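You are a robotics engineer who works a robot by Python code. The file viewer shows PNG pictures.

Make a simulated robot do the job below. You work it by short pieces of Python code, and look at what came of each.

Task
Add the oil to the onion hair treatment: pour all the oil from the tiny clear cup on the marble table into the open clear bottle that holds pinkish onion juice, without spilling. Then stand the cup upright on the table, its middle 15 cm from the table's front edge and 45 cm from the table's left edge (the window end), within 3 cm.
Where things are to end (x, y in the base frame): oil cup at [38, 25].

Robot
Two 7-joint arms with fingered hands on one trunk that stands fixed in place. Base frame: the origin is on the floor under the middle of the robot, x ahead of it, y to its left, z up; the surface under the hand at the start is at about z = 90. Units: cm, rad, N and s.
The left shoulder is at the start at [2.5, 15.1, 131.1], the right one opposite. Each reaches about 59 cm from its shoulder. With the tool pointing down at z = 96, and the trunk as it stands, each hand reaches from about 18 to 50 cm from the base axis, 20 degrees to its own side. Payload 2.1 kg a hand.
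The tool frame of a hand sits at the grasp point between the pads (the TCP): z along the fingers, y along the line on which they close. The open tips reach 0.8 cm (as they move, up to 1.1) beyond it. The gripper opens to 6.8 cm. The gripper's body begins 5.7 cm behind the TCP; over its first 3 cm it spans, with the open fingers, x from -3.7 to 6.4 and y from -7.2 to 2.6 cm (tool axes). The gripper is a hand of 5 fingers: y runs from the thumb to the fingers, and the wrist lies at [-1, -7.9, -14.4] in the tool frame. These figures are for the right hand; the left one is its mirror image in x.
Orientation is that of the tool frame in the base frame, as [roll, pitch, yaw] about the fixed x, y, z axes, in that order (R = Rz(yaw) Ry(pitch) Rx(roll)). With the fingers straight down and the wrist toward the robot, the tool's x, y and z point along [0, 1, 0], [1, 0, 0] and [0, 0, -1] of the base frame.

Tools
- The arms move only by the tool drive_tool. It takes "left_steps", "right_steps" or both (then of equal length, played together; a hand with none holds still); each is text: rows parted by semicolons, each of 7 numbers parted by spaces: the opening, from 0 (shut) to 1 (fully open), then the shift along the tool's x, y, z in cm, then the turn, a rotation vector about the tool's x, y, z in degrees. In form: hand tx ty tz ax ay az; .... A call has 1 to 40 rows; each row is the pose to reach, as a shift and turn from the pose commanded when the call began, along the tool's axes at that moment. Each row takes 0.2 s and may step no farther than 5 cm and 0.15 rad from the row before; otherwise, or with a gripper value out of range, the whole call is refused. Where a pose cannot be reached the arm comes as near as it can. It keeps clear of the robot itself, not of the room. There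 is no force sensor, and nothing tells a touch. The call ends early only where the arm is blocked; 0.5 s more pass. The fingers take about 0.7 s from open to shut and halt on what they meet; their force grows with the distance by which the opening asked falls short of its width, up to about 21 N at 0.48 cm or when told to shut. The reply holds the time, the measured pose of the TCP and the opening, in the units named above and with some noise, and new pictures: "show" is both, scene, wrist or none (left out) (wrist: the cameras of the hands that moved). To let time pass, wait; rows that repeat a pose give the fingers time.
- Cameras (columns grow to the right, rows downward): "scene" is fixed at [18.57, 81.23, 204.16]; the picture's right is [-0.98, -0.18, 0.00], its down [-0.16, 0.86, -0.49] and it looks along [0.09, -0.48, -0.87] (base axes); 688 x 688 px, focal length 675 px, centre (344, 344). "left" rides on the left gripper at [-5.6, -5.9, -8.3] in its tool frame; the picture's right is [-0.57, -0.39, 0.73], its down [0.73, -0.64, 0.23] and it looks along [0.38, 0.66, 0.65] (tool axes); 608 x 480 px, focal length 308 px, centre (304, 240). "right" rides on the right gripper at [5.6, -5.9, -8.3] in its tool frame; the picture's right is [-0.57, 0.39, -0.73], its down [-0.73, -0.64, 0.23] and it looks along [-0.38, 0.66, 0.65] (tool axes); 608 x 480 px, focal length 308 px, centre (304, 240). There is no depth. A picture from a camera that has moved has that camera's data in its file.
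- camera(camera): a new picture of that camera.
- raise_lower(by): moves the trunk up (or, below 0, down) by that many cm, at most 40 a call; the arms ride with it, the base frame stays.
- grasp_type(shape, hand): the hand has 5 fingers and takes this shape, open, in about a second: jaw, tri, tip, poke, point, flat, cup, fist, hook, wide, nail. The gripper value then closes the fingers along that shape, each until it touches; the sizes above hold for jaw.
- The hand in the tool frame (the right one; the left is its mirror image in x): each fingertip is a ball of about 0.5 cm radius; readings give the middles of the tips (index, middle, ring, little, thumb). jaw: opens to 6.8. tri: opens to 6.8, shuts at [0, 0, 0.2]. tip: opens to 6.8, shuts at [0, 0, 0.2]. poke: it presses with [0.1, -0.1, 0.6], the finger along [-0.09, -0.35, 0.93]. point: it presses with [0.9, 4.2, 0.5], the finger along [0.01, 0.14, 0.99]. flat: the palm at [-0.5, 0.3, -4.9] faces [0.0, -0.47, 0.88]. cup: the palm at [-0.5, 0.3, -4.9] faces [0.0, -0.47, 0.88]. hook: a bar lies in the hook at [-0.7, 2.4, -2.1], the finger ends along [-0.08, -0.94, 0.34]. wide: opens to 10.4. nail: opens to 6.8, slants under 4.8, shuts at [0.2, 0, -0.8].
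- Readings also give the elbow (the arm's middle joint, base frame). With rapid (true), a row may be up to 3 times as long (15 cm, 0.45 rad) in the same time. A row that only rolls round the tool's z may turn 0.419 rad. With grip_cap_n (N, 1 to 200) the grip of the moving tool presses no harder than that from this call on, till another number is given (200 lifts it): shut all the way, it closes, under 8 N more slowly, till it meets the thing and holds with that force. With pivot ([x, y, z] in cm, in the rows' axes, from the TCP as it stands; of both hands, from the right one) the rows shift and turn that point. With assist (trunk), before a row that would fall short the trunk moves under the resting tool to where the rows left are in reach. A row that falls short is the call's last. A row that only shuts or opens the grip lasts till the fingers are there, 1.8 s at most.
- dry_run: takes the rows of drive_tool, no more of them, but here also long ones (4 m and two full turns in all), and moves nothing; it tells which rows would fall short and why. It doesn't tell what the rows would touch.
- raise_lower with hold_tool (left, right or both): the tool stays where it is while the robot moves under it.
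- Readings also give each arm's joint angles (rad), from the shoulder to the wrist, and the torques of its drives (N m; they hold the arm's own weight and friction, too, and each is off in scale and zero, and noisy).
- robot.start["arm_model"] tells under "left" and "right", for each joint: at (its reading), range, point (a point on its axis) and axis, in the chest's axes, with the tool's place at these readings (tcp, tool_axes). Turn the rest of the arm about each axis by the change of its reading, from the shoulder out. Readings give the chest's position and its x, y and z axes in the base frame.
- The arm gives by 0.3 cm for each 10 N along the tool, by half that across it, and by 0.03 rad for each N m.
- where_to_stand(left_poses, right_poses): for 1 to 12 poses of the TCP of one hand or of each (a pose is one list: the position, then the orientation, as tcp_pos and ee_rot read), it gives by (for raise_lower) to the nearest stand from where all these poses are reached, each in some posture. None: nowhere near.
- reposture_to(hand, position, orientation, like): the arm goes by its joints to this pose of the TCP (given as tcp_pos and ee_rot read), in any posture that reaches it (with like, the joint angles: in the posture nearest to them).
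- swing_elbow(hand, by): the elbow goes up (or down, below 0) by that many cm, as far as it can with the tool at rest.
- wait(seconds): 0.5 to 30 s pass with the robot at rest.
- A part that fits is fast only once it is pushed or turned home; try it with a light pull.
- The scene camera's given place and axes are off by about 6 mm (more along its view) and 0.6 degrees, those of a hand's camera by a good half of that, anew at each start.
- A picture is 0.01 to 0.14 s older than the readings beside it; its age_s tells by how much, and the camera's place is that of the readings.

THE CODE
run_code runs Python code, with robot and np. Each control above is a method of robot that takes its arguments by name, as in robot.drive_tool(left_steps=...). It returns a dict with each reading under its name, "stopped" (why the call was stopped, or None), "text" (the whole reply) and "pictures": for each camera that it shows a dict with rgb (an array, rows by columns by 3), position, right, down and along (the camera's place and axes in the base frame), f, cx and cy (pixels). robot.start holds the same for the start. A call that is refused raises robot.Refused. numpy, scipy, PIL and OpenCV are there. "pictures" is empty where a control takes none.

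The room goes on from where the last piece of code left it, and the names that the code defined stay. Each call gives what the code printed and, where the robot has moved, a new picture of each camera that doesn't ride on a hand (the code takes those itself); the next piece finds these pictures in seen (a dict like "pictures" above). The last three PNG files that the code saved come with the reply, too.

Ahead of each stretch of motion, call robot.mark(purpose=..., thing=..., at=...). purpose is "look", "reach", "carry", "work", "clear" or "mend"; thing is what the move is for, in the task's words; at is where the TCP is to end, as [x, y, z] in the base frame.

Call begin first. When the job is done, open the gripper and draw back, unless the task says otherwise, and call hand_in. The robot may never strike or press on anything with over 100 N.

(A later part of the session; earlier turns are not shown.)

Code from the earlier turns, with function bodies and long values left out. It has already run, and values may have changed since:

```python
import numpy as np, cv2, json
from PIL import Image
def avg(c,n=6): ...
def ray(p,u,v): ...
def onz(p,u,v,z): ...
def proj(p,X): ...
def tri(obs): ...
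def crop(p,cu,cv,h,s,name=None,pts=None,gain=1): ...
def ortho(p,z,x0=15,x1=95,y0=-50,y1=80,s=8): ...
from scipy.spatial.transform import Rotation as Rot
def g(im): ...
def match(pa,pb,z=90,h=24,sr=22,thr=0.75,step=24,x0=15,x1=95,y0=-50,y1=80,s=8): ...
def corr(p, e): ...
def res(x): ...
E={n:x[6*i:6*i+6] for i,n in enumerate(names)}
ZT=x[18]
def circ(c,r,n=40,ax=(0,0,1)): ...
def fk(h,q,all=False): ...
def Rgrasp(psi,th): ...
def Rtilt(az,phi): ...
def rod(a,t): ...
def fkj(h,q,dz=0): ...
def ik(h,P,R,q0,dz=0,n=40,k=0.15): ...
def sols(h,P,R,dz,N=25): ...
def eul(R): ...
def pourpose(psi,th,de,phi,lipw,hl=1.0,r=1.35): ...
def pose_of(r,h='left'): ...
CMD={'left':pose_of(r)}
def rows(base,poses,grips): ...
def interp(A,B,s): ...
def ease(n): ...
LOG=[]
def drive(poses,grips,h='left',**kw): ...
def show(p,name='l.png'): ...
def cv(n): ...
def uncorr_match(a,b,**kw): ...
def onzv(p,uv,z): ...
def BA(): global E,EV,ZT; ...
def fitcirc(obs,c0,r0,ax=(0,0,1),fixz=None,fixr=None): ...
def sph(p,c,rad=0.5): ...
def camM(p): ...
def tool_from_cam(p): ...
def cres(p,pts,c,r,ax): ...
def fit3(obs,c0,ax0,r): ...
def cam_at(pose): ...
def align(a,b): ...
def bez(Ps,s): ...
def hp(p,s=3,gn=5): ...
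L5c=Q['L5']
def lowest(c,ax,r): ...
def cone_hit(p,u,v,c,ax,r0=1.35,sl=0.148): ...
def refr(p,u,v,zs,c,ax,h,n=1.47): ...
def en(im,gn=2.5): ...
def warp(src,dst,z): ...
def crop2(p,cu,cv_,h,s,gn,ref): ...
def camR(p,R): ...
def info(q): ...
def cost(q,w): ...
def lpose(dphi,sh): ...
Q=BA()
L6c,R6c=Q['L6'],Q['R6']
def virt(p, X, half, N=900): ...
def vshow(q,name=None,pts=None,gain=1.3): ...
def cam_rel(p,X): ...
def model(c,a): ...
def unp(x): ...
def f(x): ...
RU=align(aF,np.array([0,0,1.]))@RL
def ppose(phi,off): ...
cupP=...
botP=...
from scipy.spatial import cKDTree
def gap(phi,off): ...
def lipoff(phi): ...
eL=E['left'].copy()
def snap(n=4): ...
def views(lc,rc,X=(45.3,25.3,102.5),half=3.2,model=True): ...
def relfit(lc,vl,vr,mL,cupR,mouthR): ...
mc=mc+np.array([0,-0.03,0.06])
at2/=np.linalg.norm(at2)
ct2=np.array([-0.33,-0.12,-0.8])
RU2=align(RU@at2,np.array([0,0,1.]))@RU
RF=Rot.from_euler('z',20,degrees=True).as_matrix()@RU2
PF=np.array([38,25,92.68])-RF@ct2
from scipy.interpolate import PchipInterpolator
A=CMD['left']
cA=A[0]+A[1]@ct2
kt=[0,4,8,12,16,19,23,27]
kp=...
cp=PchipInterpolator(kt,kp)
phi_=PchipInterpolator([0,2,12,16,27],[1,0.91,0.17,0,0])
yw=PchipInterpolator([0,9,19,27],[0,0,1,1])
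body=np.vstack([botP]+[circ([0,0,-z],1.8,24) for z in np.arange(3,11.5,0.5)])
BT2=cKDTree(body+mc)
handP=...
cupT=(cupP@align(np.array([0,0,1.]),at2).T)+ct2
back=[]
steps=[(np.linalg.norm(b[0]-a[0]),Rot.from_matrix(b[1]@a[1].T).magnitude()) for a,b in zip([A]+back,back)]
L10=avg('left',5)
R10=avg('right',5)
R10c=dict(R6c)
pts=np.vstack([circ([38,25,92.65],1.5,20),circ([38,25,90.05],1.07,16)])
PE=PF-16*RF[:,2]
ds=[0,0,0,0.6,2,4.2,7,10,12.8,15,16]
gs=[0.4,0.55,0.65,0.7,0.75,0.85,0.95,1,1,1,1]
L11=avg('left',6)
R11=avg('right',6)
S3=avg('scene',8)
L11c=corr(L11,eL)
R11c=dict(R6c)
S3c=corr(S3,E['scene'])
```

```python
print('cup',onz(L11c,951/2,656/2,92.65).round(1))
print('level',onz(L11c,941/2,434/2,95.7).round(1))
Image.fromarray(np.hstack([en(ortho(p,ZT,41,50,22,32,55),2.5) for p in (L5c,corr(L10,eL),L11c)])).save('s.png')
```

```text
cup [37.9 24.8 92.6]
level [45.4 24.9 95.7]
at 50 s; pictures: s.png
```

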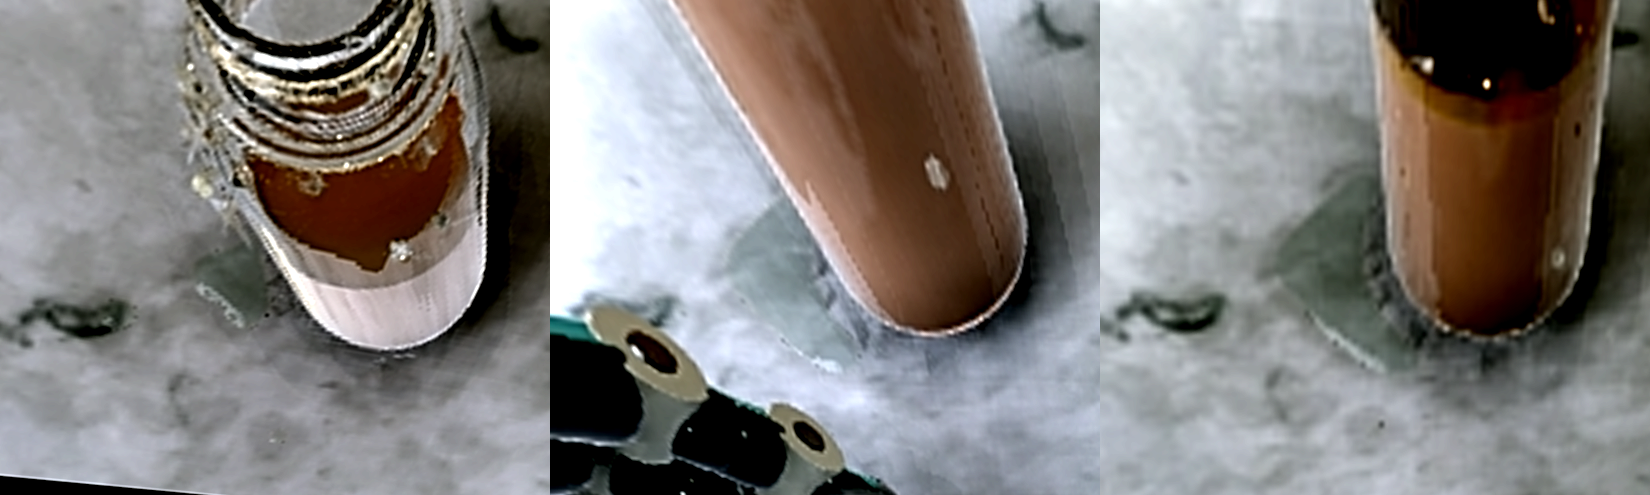

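Request:
hand_in()

```text
Handed in.
```

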